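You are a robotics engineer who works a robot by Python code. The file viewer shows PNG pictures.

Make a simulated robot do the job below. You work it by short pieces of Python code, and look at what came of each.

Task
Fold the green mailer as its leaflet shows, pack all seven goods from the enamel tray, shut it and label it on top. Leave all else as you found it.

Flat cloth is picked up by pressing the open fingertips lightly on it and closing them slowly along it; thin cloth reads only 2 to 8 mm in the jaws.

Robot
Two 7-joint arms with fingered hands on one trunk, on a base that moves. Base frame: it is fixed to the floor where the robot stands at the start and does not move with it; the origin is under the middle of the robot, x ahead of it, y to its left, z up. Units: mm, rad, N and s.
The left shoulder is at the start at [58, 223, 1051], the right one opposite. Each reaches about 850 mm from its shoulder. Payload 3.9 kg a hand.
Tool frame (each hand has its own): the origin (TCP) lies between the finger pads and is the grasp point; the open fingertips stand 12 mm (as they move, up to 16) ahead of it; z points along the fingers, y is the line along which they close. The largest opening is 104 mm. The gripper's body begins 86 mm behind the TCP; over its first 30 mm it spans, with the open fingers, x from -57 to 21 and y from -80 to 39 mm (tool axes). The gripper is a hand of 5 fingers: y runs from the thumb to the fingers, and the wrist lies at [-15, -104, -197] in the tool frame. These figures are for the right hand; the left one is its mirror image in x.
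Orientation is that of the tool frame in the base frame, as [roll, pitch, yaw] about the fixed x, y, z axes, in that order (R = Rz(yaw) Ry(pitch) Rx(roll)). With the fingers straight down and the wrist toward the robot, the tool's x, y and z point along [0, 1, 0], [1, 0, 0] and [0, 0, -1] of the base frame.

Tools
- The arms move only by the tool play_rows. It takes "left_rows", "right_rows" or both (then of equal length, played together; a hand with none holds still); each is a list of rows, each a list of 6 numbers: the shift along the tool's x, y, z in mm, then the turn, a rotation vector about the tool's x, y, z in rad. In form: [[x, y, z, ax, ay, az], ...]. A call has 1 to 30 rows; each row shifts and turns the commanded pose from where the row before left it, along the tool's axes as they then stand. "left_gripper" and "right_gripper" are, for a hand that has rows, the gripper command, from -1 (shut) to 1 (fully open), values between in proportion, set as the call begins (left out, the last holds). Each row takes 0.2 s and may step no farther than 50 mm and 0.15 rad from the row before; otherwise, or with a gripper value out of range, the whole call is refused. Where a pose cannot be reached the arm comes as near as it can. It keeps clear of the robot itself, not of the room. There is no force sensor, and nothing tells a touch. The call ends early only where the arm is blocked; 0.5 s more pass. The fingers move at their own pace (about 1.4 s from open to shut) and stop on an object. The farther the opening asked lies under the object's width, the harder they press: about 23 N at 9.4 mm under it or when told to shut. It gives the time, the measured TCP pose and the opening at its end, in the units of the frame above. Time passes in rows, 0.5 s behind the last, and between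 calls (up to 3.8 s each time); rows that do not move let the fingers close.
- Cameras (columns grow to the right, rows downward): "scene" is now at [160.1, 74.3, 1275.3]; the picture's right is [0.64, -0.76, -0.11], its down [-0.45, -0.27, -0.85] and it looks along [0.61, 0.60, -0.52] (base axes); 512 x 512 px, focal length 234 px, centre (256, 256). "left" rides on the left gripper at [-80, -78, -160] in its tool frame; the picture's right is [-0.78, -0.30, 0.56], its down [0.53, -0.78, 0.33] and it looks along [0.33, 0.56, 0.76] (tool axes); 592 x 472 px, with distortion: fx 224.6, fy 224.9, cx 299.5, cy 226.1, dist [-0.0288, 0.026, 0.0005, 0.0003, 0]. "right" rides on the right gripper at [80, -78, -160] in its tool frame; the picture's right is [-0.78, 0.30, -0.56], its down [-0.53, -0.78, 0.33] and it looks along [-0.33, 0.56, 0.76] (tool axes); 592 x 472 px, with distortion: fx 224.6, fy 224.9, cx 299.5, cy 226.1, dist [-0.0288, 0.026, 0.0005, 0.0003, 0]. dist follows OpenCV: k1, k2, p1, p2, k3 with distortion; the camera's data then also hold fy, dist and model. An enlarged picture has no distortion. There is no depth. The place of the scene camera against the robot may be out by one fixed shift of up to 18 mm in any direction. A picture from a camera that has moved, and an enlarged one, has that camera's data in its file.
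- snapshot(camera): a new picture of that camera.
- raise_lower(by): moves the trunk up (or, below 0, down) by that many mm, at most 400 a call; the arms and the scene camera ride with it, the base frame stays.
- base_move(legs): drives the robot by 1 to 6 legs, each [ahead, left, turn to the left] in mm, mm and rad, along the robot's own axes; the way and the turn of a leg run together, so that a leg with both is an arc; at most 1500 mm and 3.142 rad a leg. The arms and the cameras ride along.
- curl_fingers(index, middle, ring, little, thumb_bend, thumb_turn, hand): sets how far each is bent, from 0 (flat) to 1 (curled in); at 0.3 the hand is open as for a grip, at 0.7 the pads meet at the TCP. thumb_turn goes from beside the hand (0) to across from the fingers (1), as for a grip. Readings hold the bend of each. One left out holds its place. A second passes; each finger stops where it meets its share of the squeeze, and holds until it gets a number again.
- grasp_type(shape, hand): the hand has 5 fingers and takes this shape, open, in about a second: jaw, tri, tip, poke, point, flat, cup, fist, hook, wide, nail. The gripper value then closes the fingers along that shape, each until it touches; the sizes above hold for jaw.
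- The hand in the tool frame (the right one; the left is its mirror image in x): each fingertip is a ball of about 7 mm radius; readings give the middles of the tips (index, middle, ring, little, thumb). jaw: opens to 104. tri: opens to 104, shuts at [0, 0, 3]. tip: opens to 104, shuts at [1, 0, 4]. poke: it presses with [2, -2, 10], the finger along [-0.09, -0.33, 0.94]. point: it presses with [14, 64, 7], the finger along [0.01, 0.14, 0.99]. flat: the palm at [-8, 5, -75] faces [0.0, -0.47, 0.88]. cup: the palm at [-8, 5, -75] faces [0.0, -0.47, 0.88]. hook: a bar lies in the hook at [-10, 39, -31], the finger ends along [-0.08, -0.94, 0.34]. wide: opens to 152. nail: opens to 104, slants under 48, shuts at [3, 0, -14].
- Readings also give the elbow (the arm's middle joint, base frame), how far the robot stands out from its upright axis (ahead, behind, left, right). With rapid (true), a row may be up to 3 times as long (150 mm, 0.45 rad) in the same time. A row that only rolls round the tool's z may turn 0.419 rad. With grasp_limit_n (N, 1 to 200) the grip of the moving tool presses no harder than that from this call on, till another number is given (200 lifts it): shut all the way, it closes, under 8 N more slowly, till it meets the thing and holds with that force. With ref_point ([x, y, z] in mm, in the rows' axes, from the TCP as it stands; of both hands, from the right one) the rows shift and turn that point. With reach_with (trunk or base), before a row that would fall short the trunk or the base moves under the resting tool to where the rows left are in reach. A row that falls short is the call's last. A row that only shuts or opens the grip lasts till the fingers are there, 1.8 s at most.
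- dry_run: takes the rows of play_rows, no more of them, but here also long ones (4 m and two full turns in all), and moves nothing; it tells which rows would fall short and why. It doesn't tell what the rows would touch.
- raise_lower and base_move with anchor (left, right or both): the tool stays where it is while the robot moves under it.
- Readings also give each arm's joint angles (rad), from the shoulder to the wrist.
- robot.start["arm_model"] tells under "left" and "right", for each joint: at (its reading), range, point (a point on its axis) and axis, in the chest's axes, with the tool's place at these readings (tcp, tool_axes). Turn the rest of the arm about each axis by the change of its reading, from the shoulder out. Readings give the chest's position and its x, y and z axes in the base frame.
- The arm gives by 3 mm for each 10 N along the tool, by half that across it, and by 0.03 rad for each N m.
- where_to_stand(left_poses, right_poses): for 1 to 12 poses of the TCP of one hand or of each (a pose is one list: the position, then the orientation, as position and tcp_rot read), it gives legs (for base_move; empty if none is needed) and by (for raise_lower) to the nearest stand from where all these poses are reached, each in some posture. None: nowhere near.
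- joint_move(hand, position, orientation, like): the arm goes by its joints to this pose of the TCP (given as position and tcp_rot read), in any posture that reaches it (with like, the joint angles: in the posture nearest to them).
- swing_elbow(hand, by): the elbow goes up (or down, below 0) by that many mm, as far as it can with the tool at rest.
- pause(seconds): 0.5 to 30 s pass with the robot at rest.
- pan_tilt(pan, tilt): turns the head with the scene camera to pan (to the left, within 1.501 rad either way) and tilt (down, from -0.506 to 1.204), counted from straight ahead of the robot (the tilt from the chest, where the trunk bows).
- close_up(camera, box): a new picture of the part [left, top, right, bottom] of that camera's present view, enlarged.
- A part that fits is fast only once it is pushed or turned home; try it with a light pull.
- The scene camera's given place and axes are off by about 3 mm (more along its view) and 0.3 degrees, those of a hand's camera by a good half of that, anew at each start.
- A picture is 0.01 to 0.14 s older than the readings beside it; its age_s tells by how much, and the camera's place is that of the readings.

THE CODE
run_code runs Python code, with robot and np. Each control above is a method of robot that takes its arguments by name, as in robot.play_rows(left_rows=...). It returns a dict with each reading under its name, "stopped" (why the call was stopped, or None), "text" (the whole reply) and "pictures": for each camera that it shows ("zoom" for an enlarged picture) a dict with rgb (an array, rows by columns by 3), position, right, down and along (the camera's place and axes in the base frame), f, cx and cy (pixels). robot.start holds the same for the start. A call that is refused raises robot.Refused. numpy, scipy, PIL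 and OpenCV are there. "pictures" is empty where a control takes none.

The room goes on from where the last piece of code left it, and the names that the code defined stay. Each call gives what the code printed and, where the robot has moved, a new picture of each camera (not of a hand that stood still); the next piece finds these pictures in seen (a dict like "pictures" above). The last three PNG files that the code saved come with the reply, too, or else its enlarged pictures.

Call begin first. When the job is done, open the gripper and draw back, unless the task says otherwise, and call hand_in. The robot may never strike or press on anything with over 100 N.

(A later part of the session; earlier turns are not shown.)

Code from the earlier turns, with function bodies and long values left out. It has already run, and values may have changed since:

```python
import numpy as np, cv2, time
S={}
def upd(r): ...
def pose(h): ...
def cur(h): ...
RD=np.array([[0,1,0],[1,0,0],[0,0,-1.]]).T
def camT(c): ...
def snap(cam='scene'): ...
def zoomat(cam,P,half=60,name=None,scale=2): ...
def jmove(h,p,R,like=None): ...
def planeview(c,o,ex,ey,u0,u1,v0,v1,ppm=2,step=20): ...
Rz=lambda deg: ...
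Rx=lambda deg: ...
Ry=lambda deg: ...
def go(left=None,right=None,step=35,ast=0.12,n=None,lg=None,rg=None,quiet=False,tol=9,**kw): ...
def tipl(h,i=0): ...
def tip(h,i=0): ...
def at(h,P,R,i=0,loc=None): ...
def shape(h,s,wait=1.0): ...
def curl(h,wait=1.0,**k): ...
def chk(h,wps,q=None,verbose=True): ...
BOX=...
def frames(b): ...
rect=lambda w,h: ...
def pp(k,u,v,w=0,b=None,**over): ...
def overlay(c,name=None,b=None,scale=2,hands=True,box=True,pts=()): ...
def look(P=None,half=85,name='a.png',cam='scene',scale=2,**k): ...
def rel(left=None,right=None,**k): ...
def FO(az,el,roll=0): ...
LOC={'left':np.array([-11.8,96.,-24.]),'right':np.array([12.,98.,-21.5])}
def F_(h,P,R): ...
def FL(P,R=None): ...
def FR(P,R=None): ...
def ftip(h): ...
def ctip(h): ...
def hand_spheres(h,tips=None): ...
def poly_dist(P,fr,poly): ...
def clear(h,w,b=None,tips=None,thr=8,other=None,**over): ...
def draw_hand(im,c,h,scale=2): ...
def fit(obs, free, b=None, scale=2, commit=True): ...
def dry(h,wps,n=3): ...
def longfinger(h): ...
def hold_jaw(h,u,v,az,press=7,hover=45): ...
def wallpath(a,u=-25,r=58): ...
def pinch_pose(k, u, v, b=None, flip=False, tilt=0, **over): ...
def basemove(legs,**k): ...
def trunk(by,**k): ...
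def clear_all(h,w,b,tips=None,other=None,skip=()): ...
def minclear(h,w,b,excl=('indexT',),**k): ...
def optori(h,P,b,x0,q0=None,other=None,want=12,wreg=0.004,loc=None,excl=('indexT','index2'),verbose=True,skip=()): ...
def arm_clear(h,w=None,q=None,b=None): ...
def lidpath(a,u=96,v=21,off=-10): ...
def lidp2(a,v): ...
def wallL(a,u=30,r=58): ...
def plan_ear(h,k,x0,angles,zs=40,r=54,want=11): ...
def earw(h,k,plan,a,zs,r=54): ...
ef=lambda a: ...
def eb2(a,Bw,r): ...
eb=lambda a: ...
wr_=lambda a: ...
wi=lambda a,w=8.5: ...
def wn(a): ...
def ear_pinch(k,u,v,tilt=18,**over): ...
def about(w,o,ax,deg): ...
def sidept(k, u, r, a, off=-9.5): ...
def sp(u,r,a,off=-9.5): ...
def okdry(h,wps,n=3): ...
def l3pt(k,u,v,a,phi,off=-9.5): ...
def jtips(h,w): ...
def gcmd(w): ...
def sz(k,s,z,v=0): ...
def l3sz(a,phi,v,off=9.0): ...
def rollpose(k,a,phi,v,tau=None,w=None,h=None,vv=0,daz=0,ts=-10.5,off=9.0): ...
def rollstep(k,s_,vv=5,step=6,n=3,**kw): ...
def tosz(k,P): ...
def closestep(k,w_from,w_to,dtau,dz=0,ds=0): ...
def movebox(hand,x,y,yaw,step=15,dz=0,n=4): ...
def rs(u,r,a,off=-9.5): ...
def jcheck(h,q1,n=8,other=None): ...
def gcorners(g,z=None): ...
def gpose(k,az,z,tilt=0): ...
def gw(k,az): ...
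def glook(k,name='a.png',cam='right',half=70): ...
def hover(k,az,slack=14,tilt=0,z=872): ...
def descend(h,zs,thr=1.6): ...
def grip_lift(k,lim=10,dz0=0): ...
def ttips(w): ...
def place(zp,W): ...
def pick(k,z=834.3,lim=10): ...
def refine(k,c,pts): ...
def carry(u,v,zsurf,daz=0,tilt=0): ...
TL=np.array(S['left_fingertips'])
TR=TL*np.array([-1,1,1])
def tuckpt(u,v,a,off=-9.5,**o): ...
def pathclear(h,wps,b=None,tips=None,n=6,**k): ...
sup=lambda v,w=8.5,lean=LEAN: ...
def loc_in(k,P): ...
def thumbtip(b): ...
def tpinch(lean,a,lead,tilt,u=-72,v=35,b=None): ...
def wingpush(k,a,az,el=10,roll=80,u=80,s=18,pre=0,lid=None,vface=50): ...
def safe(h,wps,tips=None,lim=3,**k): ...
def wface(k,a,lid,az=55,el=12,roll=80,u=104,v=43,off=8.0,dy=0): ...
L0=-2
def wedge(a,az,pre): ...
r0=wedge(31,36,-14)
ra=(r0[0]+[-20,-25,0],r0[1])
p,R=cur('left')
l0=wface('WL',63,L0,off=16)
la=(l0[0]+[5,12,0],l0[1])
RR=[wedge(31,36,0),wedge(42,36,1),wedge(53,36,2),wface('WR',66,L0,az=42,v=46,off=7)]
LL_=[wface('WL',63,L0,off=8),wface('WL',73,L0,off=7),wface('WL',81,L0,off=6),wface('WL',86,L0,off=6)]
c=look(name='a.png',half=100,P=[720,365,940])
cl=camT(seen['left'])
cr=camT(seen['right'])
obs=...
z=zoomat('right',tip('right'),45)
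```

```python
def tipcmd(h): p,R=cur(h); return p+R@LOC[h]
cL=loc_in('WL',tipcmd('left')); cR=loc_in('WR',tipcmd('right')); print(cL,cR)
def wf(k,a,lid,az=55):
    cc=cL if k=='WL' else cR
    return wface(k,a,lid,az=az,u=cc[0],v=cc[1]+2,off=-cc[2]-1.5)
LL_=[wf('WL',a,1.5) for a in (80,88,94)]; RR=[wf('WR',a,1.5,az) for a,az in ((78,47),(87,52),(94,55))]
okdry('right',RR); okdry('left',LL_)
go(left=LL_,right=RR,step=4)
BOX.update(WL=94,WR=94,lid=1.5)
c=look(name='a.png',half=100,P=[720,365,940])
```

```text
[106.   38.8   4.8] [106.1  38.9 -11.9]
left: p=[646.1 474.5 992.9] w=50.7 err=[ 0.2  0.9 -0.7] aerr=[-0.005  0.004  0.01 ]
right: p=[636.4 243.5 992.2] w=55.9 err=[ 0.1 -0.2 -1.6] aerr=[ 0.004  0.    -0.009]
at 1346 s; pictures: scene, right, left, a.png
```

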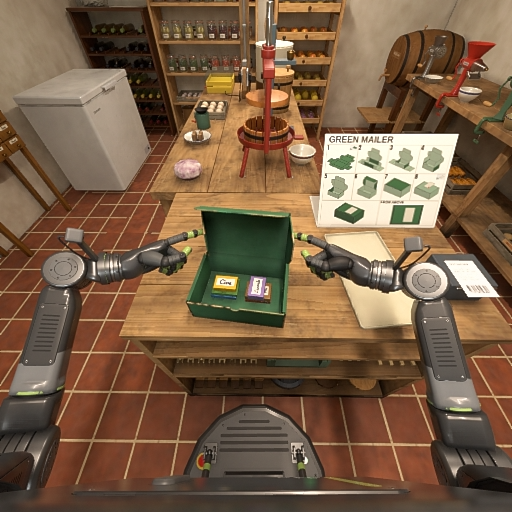

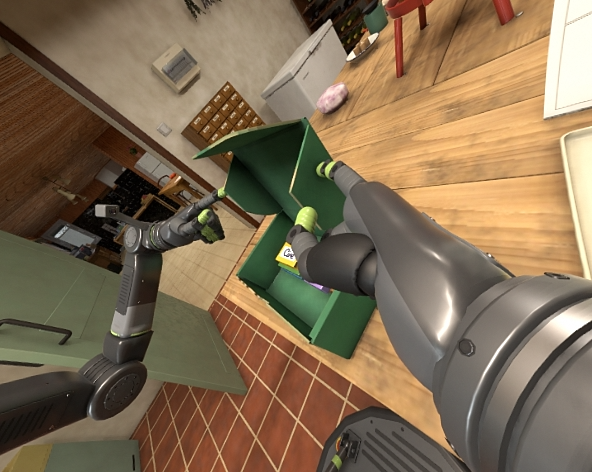

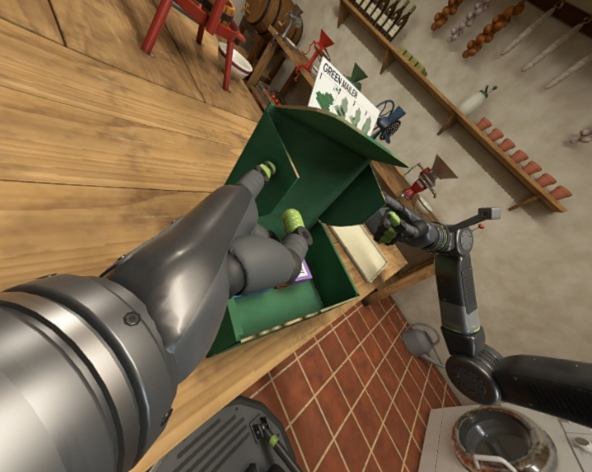

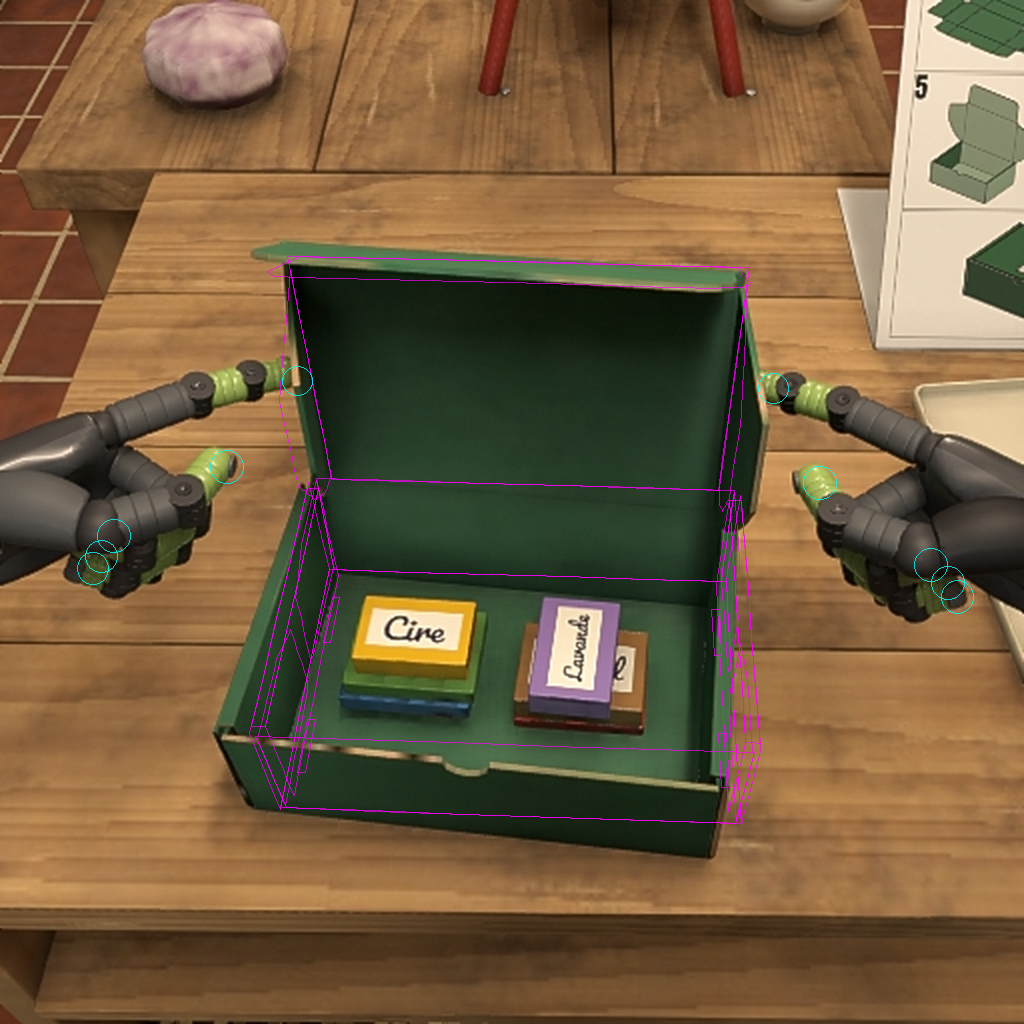

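```python
cl=camT(seen['left']); cr=camT(seen['right'])
obs=[(c,(295,385),'WL',119,68.5),(c,(766,424),'WR',119,68.5),(c,(752,509),'WR',65,68.5),(c,(284,241),'lid',107.5,148.5),(c,(746,272),'lid',-107.5,148.5),(c,(255,254),'tuck',97,67),(c,(728,286),'tuck',-97,67),
(c,(252,808),'base',116.2,-77.2),(c,(711,857),'base',-116.2,-77.2),(c,(223,737),'F',116.2,78.5),(c,(720,788),'F',-116.2,78.5),(c,(303,486),'L',78,78.5),
(cl,(2*298,2*177),'WL',119,68.5),(cl,(2*207,2*356),'base',119,-77.2),(cr,(2*291,2*192),'WR',119,68.5),(cr,(2*223,2*193),'WL',119,68.5),(cr,(2*348,2*358),'base',-119,-77.2)]
fit(obs,['x','y','yaw','lid','tuck','WL','WR'])
print(loc_in('WL',tip('left')),loc_in('WR',tip('right')),loc_in('WL',tipcmd('left')),loc_in('WR',tipcmd('right')),S['left_fingertips'][0],S['right_fingertips'][0])
overlay(c,'c.png')
z=zoomat('left',tip('left'),60); overlay(z,'a.png'); z=zoomat('right',tip('right'),60); overlay(z,'b.png')
```

```text
{'x': 682.94, 'y': 376.02, 'yaw': -6.75, 'lid': -2.27, 'tuck': 60.98, 'WL': 105.89, 'WR': 80.17} res mm [0.9 1.6 3.5 2.8 4.  2.5 0.9 1.9 3.9 1.8 0.7 2.1 1.7 6.9 5.2 1.7 6.3]
[102.8  45.3  -1.4] [105.1  24.7 -14.5] [103.3  47.8   2.3] [105.4  31.2  -7.8] [-11.5, 96.7, -26.4] [10.7, 101.1, -30.6]
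at 1349 s; pictures: c.png, a.png, b.png
```

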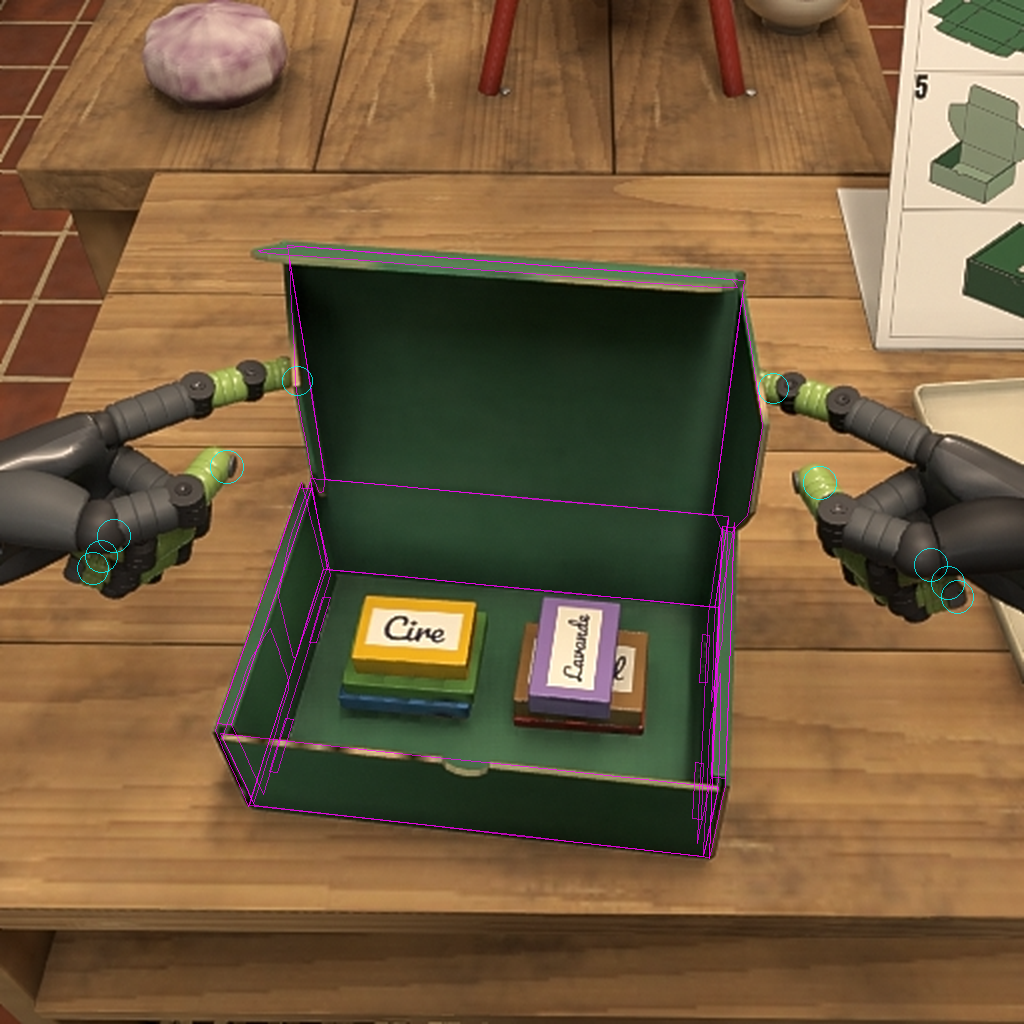

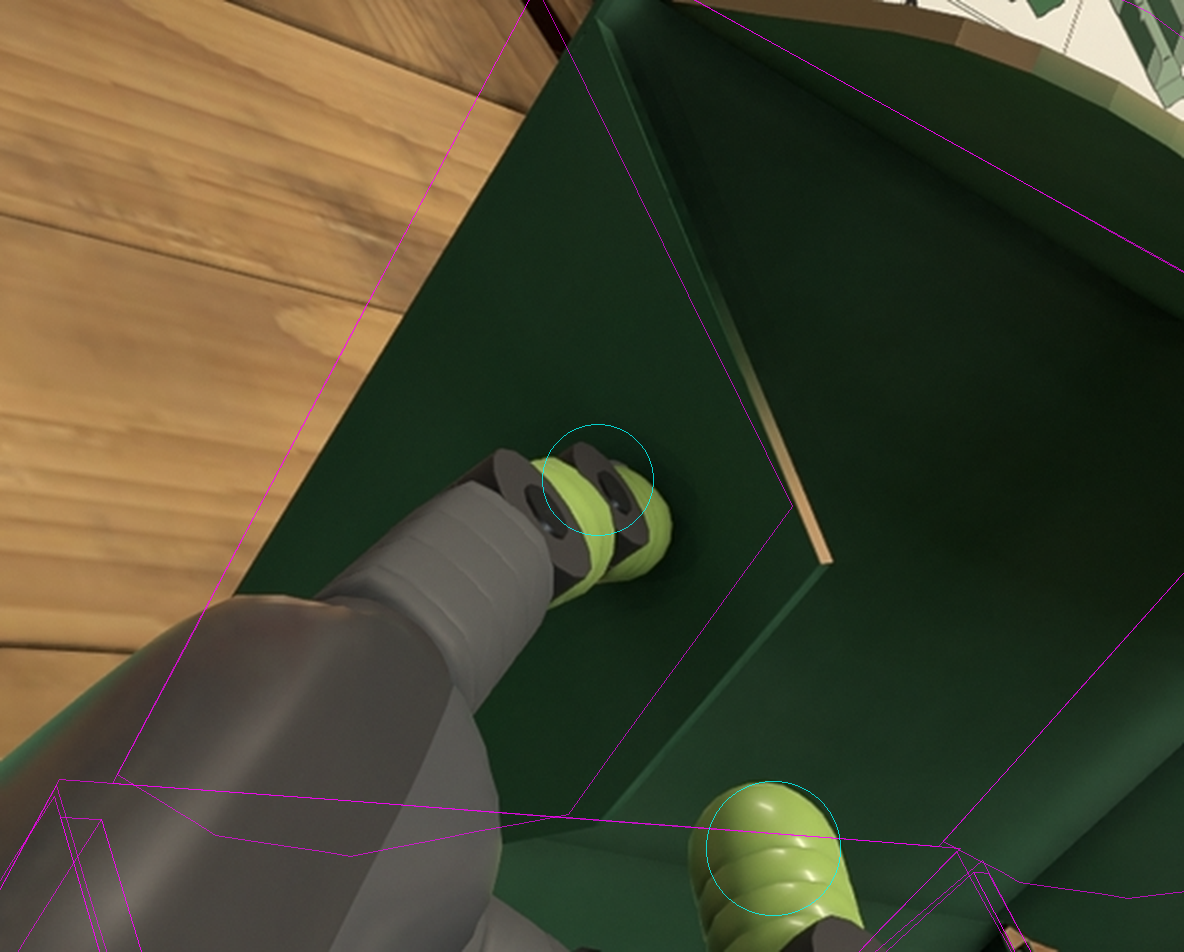

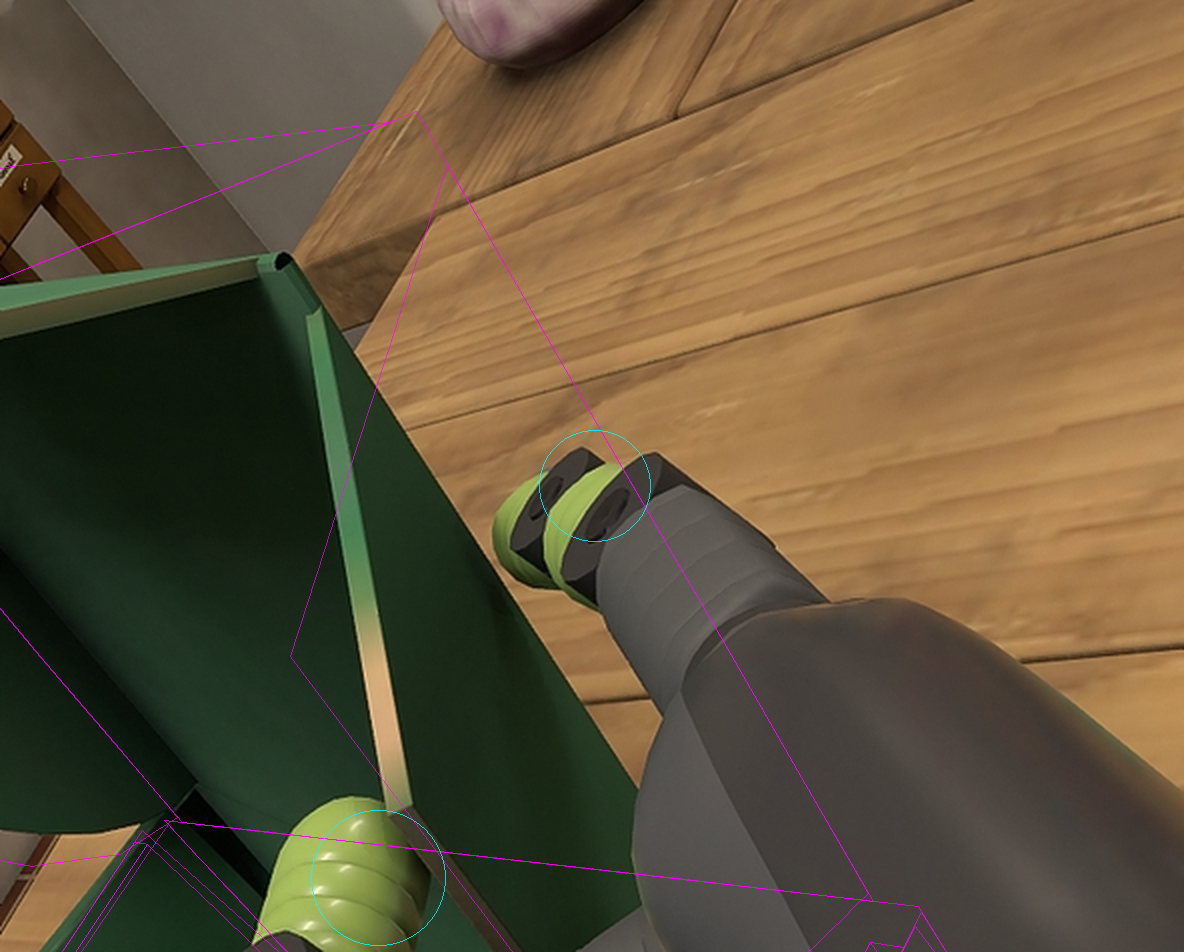

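```python
upd(robot.pause(seconds=0.5))
c=look(name='a.png',half=100,P=[720,365,940]); cl=snap('left'); cr=snap('right'); overlay(cl,'b.png',box=False); overlay(cr,'c.png',box=False)
print(S['left_fingertips'][0],S['right_fingertips'][0])
```

```text
[-11.2, 93.1, -20.6] [12.2, 96.1, -24.5]
at 1350 s; pictures: scene, right, left, a.png, b.png, c.png
```

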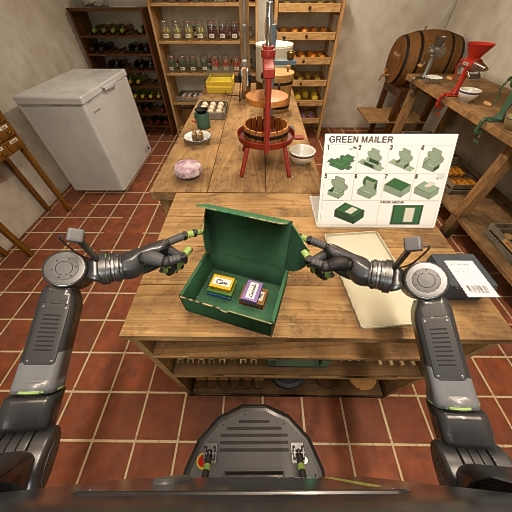

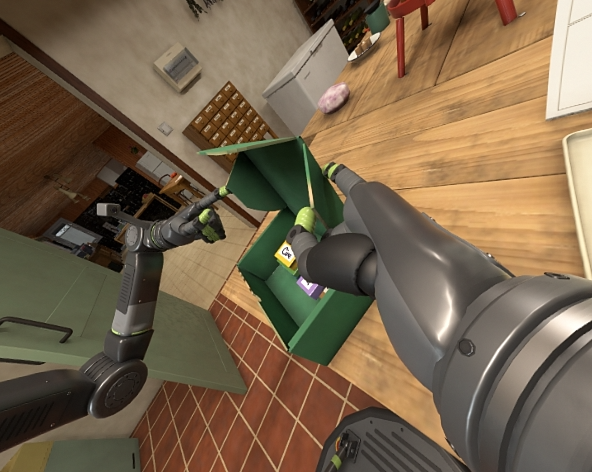

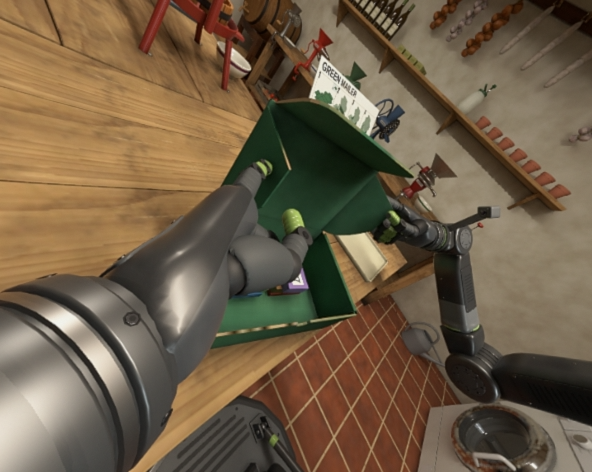

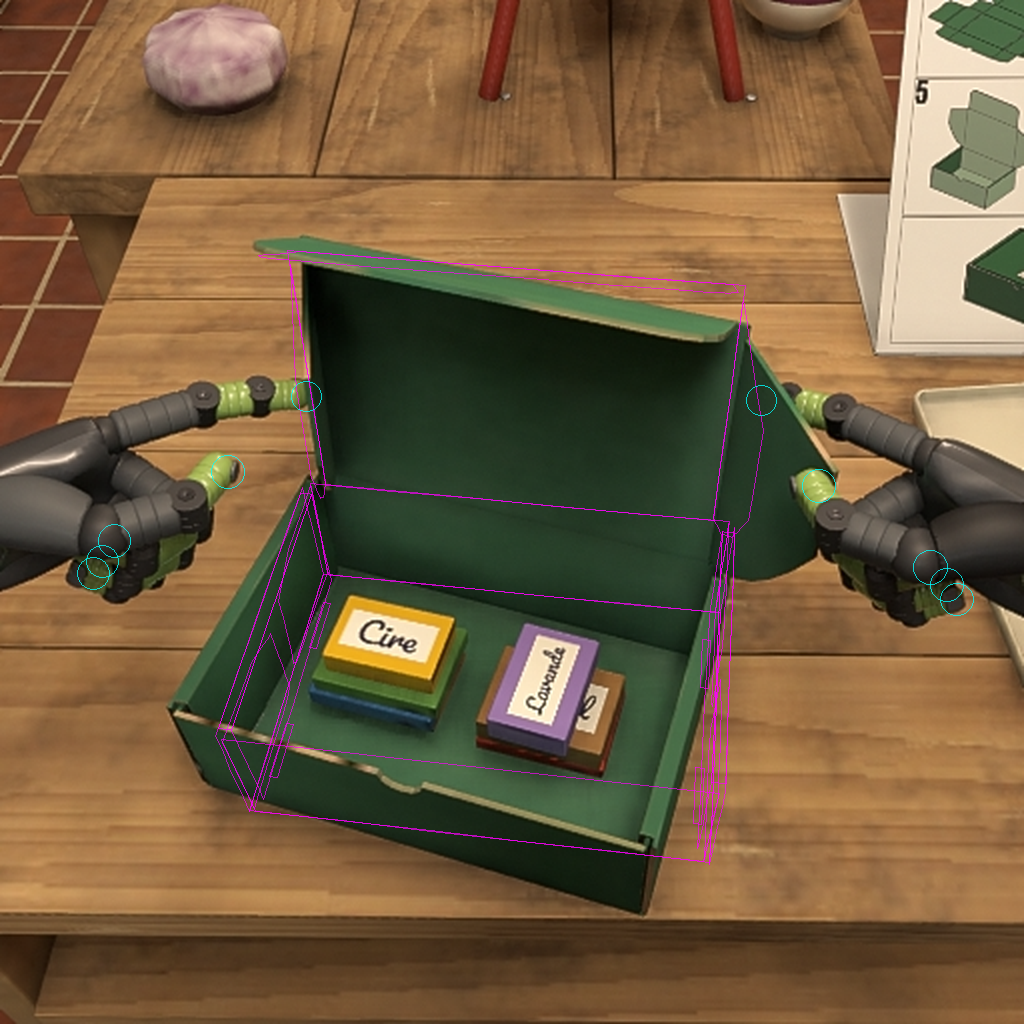

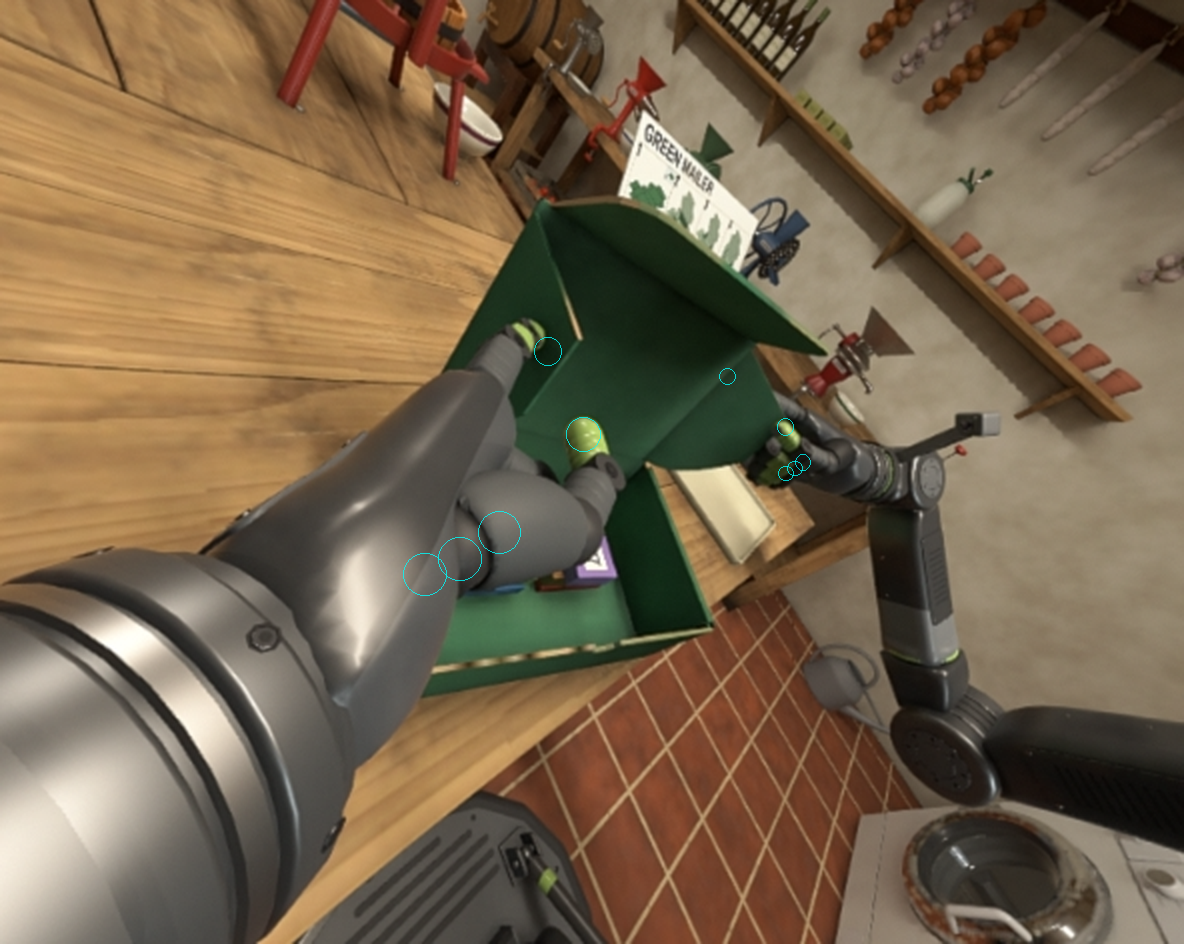

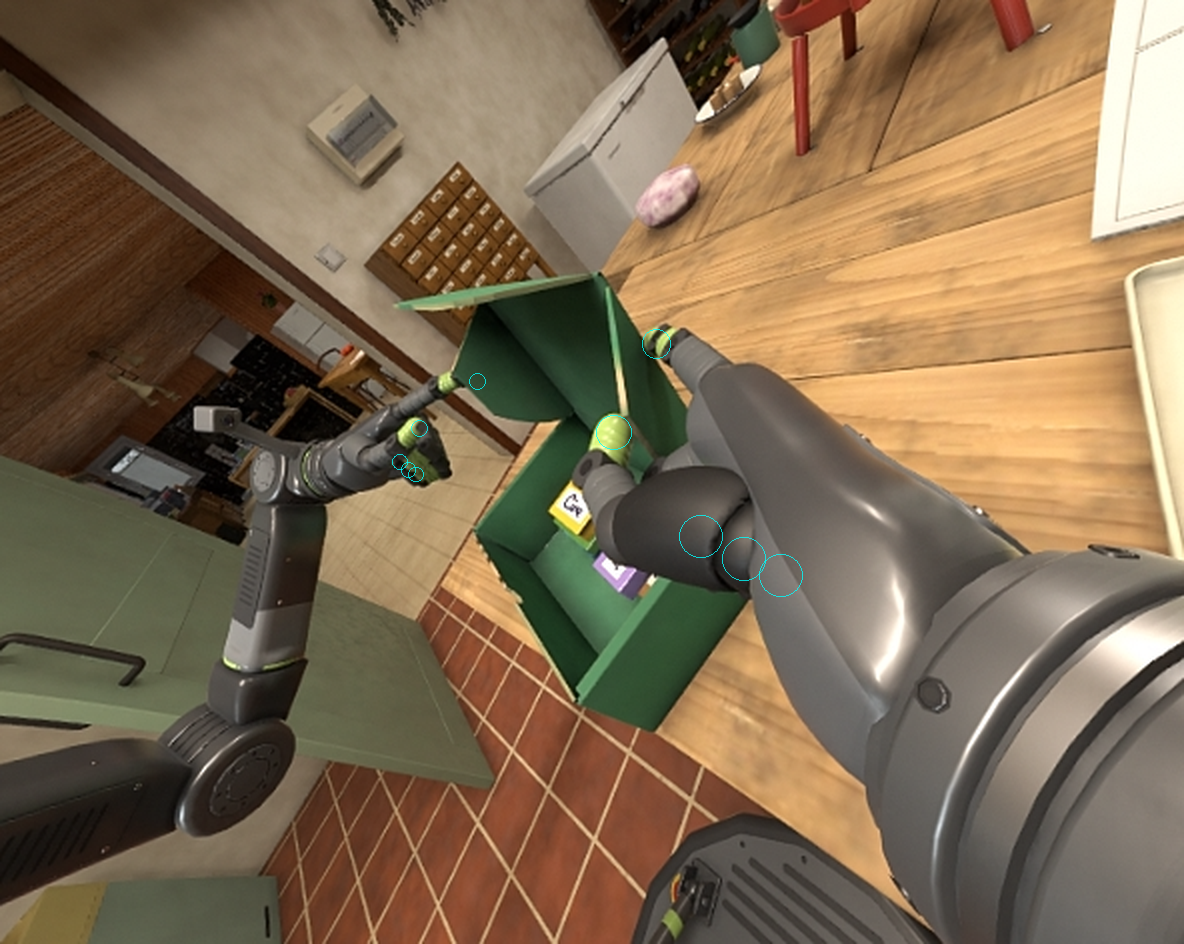

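```python
obs=[(c,(836,470),'WR',119,68.5),(c,(301,236),'lid',107.5,148.5),(c,(748,324),'lid',-107.5,148.5),(c,(257,245),'tuck',97,67),(c,(724,335),'tuck',-97,67),
(c,(208,782),'base',116.2,-77.2),(c,(643,913),'base',-116.2,-77.2),(c,(175,712),'F',116.2,78.5),(c,(647,849),'F',-116.2,78.5),(c,(307,477),'L',78,78.5),
(cl,(578,339),'WL',119,68.5),(cr,(624,413),'WR',119,68.5),(cr,(453,374),'WL',119,68.5),(cr,(654,729),'base',-119,-77.2)]
fit(obs,['x','y','yaw','lid','tuck','WL','WR'])
print(pp('base',-119,-77),pp('base',119,-77))
pl,Rl=cur('left'); pr,Rr=cur('right')
wl=[(pl+[0,25,0],Rl),(pl+[-15,70,5],Rl)]; wr=[(pr+[-4,-25,0],Rr),(pr+[-15,-70,5],Rr)]
pathclear('left',wl); pathclear('right',wr)
go(left=wl,right=wr,step=15)
upd(robot.pause(seconds=1))
c=look(name='a.png',half=100,P=[700,375,940])
```

```text
{'x': 674.57, 'y': 391.14, 'yaw': -16.8, 'lid': -2.86, 'tuck': 60.84, 'WL': 109.34, 'WR': 43.35} res mm [0.8 2.8 1.9 0.6 6.4 3.7 1.1 0.2 1.5 1.6 2.  0.2 0.7 1.6]
[566.462 299.474 821.8  ] [635.251 527.316 821.8  ]
left [(-6.7, 'WL:indexT'), (21.8, 'WL:indexT')]
right [(-2.3, 'WR:thumbT'), (20.5, 'WR:thumbT')]
left: p=[630.5 545.1 999.8] w=50.2 err=[-0.5  1.5  1.2] aerr=[-0.004  0.004  0.002]
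right: p=[619.9 174.4 997.7] w=53.5 err=[-1.4  0.7 -1.1] aerr=[ 0.003 -0.002 -0.003]
at 1353 s; pictures: scene, right, left, a.png
```

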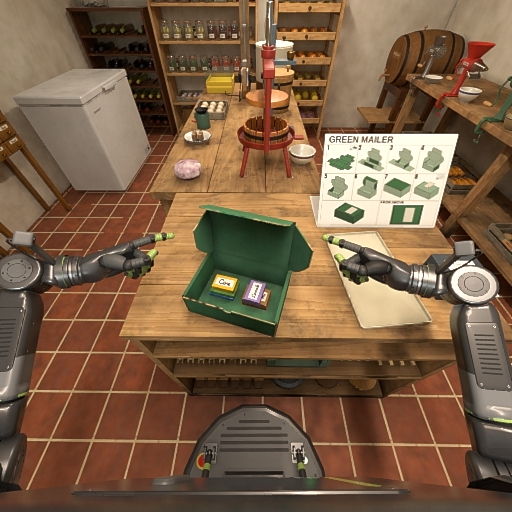

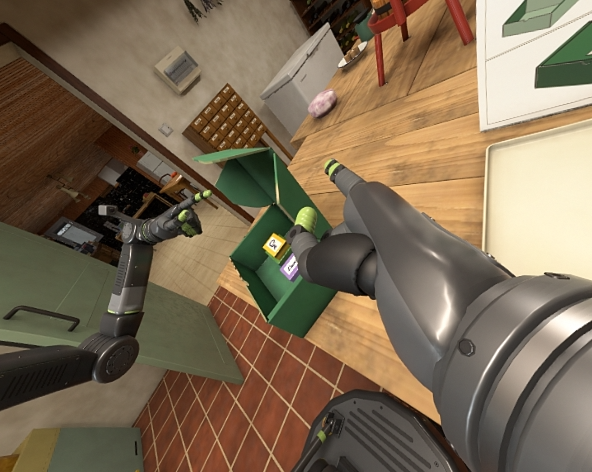

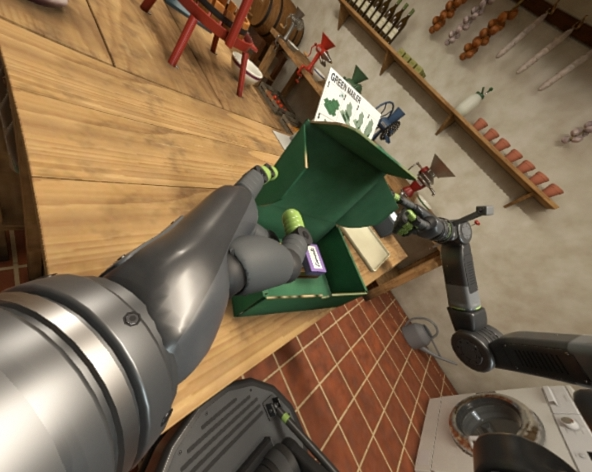

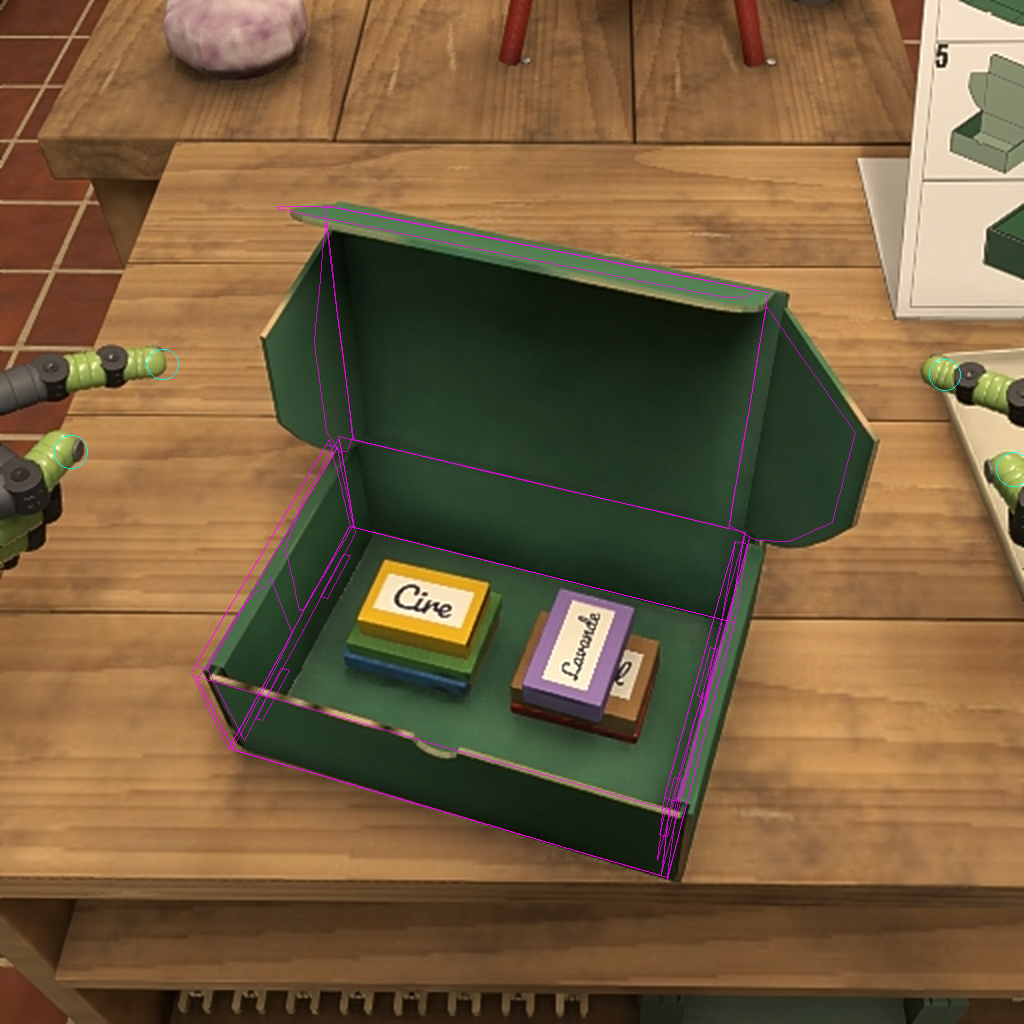

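```python
cl=camT(seen['left']); cr=camT(seen['right'])
obs=[(c,(878,439),'WR',119,68.5),(c,(856,524),'WR',65,68.5),(c,(261,337),'WL',119,68.5),(c,(278,425),'WL',65,68.5),(c,(339,202),'lid',107.5,148.5),(c,(788,294),'lid',-107.5,148.5),(c,(295,213),'tuck',97,67),(c,(764,306),'tuck',-97,67),
(c,(243,746),'base',116.2,-77.2),(c,(677,880),'base',-116.2,-77.2),(c,(212,676),'F',116.2,78.5),(c,(684,815),'F',-116.2,78.5),(c,(338,441),'L',78,78.5),(c,(762,546),'R',78,78.5),(cl,(2*307,2*167),'WL',119,68.5),(cr,(2*272,2*203),'WR',119,68.5)]
fit(obs,['x','y','yaw','lid','tuck','WL','WR'])
wp=pinch_pose('F',15,57); wp=(wp[0]+[4,0,0],wp[1]); up=(wp[0]+[0,0,80],wp[1])
w1=(np.array([615,520,985.]),Rz(-25)@RD)
safe('left',[w1],tips=TL)
go(left=w1,step=30); shape('left','jaw',1.5); go(left=w1,lg=gcmd(40),n=5,quiet=True); print(S['left_fingertips'],S['left_joint angles'])
safe('left',[up,wp],other=pose('right'))
go(left=[up,wp],step=25)
go(left=wp,lg=-1,n=7,grasp_limit_n=20); print(S['left_fingertips'],S['left_joint angles'])
movebox('left',697,352,-2.5,step=8)
BOX.update(yaw=0)
c=look(name='a.png',half=100,P=[720,365,940])
```

```text
{'x': 672.59, 'y': 383.63, 'yaw': -17.18, 'lid': -2.54, 'tuck': 60.72, 'WL': 82.98, 'WR': 42.86} res mm [1.4 3.1 1.9 1.3 3.  1.7 0.5 6.6 4.  0.8 1.3 0.6 3.2 2.  2.7 4.9]
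left [(18.9, 'WL:indexT')]
left: p=[615.4 521.7 983.3] w=50.2 err=[ 0.4  1.7 -1.7] aerr=[-0.008 -0.     0.003]
[[-5.8, 27.0, 3.5], [10.4, 26.9, 3.7], [27.2, 27.8, 0.6], [43.1, 29.7, -11.5], [-0.3, -27.9, 3.2]] [0.49, 0.752, -0.394, 2.41, 0.827, -1.67, 0.497]
left [(51.8, 'F:thumbT'), (16.5, 'F:thumbT')]
left: p=[604.7 421.1 878.9] w=40.4 err=[-0.3 -0.4  0.1] aerr=[-0.004  0.009 -0.003]
left: p=[604.2 420.3 880.1] w=0.0 err=[-0.7 -1.2  1.3] aerr=[-0.007  0.009 -0.007]
[[-7.3, 4.2, 3.7], [10.4, 5.4, 2.7], [27.3, 3.8, 0.6], [42.7, 3.3, -11.9], [0.0, -8.3, 2.9]] [0.394, 0.517, -0.836, 2.304, 0.239, -1.581, 0.737]
left: p=[622.8 373.5 879.1] w=0.0 err=[0.8 2.  0.3] aerr=[ 0.001  0.001 -0.002]
at 1369 s; pictures: scene, left, a.png
```

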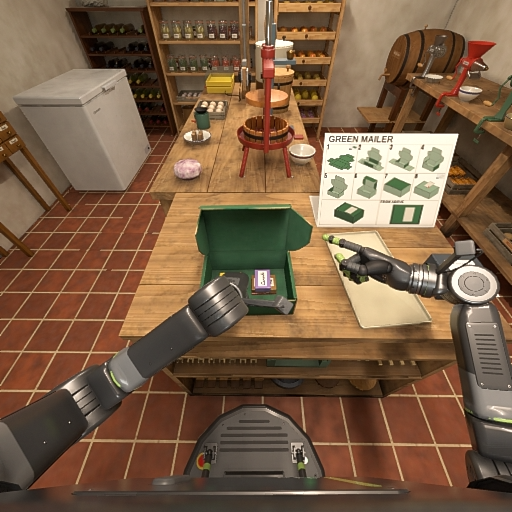

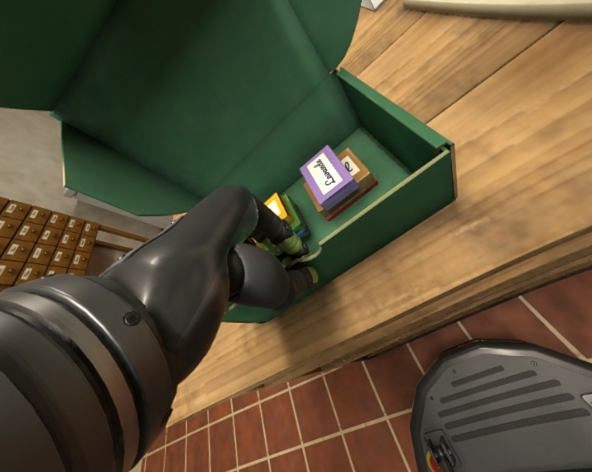

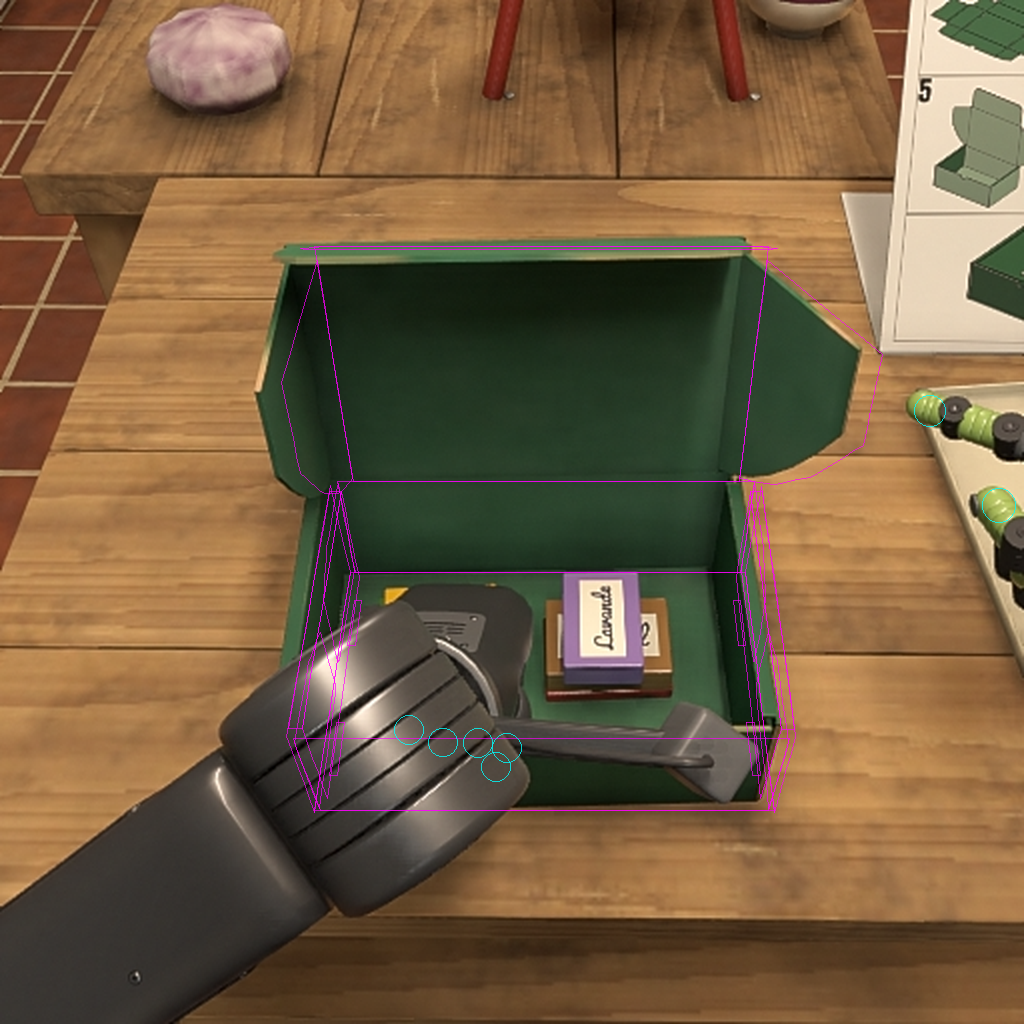

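```python
obs=[(c,(860,350),'WR',119,68.5),(c,(843,435),'WR',65,68.5),(c,(258,392),'WL',119,68.5),(c,(275,470),'WL',65,68.5),(c,(285,245),'lid',107.5,148.5),(c,(746,238),'lid',-107.5,148.5),(c,(277,258),'tuck',97,67),(c,(746,250),'tuck',-97,67),
(c,(757,799),'base',-116.2,-77.2),(c,(772,728),'F',-116.2,78.5),(c,(304,498),'L',78,78.5),(c,(741,484),'R',78,78.5)]
fit(obs,['x','y','yaw','lid','tuck','WL','WR'])
go(left=(cur('left')[0]+[0,0,-4],None),n=2)
L0=BOX['lid']+1; a0=BOX['WR']
def wedge(a,az,pre): return wingpush('WR',a,az,el=10,u=88,s=18,pre=pre,lid=L0)[0]
r0=wedge(a0-1,34,-14); ra=(r0[0]+[-10,-25,0],r0[1])
safe('right',[ra,r0],tips=TR,other=pose('left'))
RR=[wedge(a0,34,1),wedge(54,34,1)]+[wface('WR',a,L0,az=az,el=10,u=85,v=51,off=7) for a,az in ((70,40),(85,50),(100,62),(110,70),(118,76))]
for w,a in zip(RR[3:],(85,100,110,118)): print(minclear('right',w,dict(BOX,WR=a),tips=TR,excl=('indexT','index2'),other=pose('left')))
okdry('right',[ra,r0]+RR,n=2)
go(right=[ra,r0],step=20)
go(right=RR,step=7,ast=0.07)
BOX.update(WR=118)
c=look(name='a.png',half=100,P=[720,365,940])
go(right=[wface('WR',a,L0,az=az,el=10,u=85,v=51,off=9) for a,az in ((100,68),(80,60),(62,55))],step=12)
BOX.update(WR=87)
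c2=look(name='b.png',half=100,P=[720,365,940])
```

```text
{'x': 697.2, 'y': 361.01, 'yaw': 1.92, 'lid': -2.79, 'tuck': 62.92, 'WL': 82.16, 'WR': 42.17} res mm [2.4 1.  2.3 4.1 2.8 2.5 1.7 1.3 2.6 2.  4.5 2.1]
left: p=[622.9 373.2 878.7] w=0.0 err=[0.9 1.8 3.9] aerr=[-0.004 -0.001 -0.004]
right [(24.5, 'WR:indexT'), (15.9, 'WR:index2')]
[(31.1, 'WR:index1'), (61.3, 'R2:ring1'), (61.3, 'R:ring1')]
[(39.2, 'WR:index1'), (61.6, 'R2:ring1'), (61.6, 'R:ring1')]
[(41.4, 'WR:index1'), (60.9, 'R2:ring1'), (60.9, 'R:ring1')]
[(40.2, 'WR:index1'), (55.8, 'lid:index1'), (59.8, 'R2:little1')]
right: p=[682.8 221.7 972.1] w=53.5 err=[-0.1  1.3 -0.6] aerr=[0.002 0.002 0.002]
right: p=[658.2 226.9 973. ] w=53.6 err=[ 0.6 -0.3 -0.2] aerr=[ 0.009 -0.004 -0.005]
right: p=[656.1 212.4 971.6] w=50.6 err=[-0.1  0.2 -0.8] aerr=[-0.001 -0.007  0.003]
at 1378 s; pictures: scene, right, a.png, b.png
```

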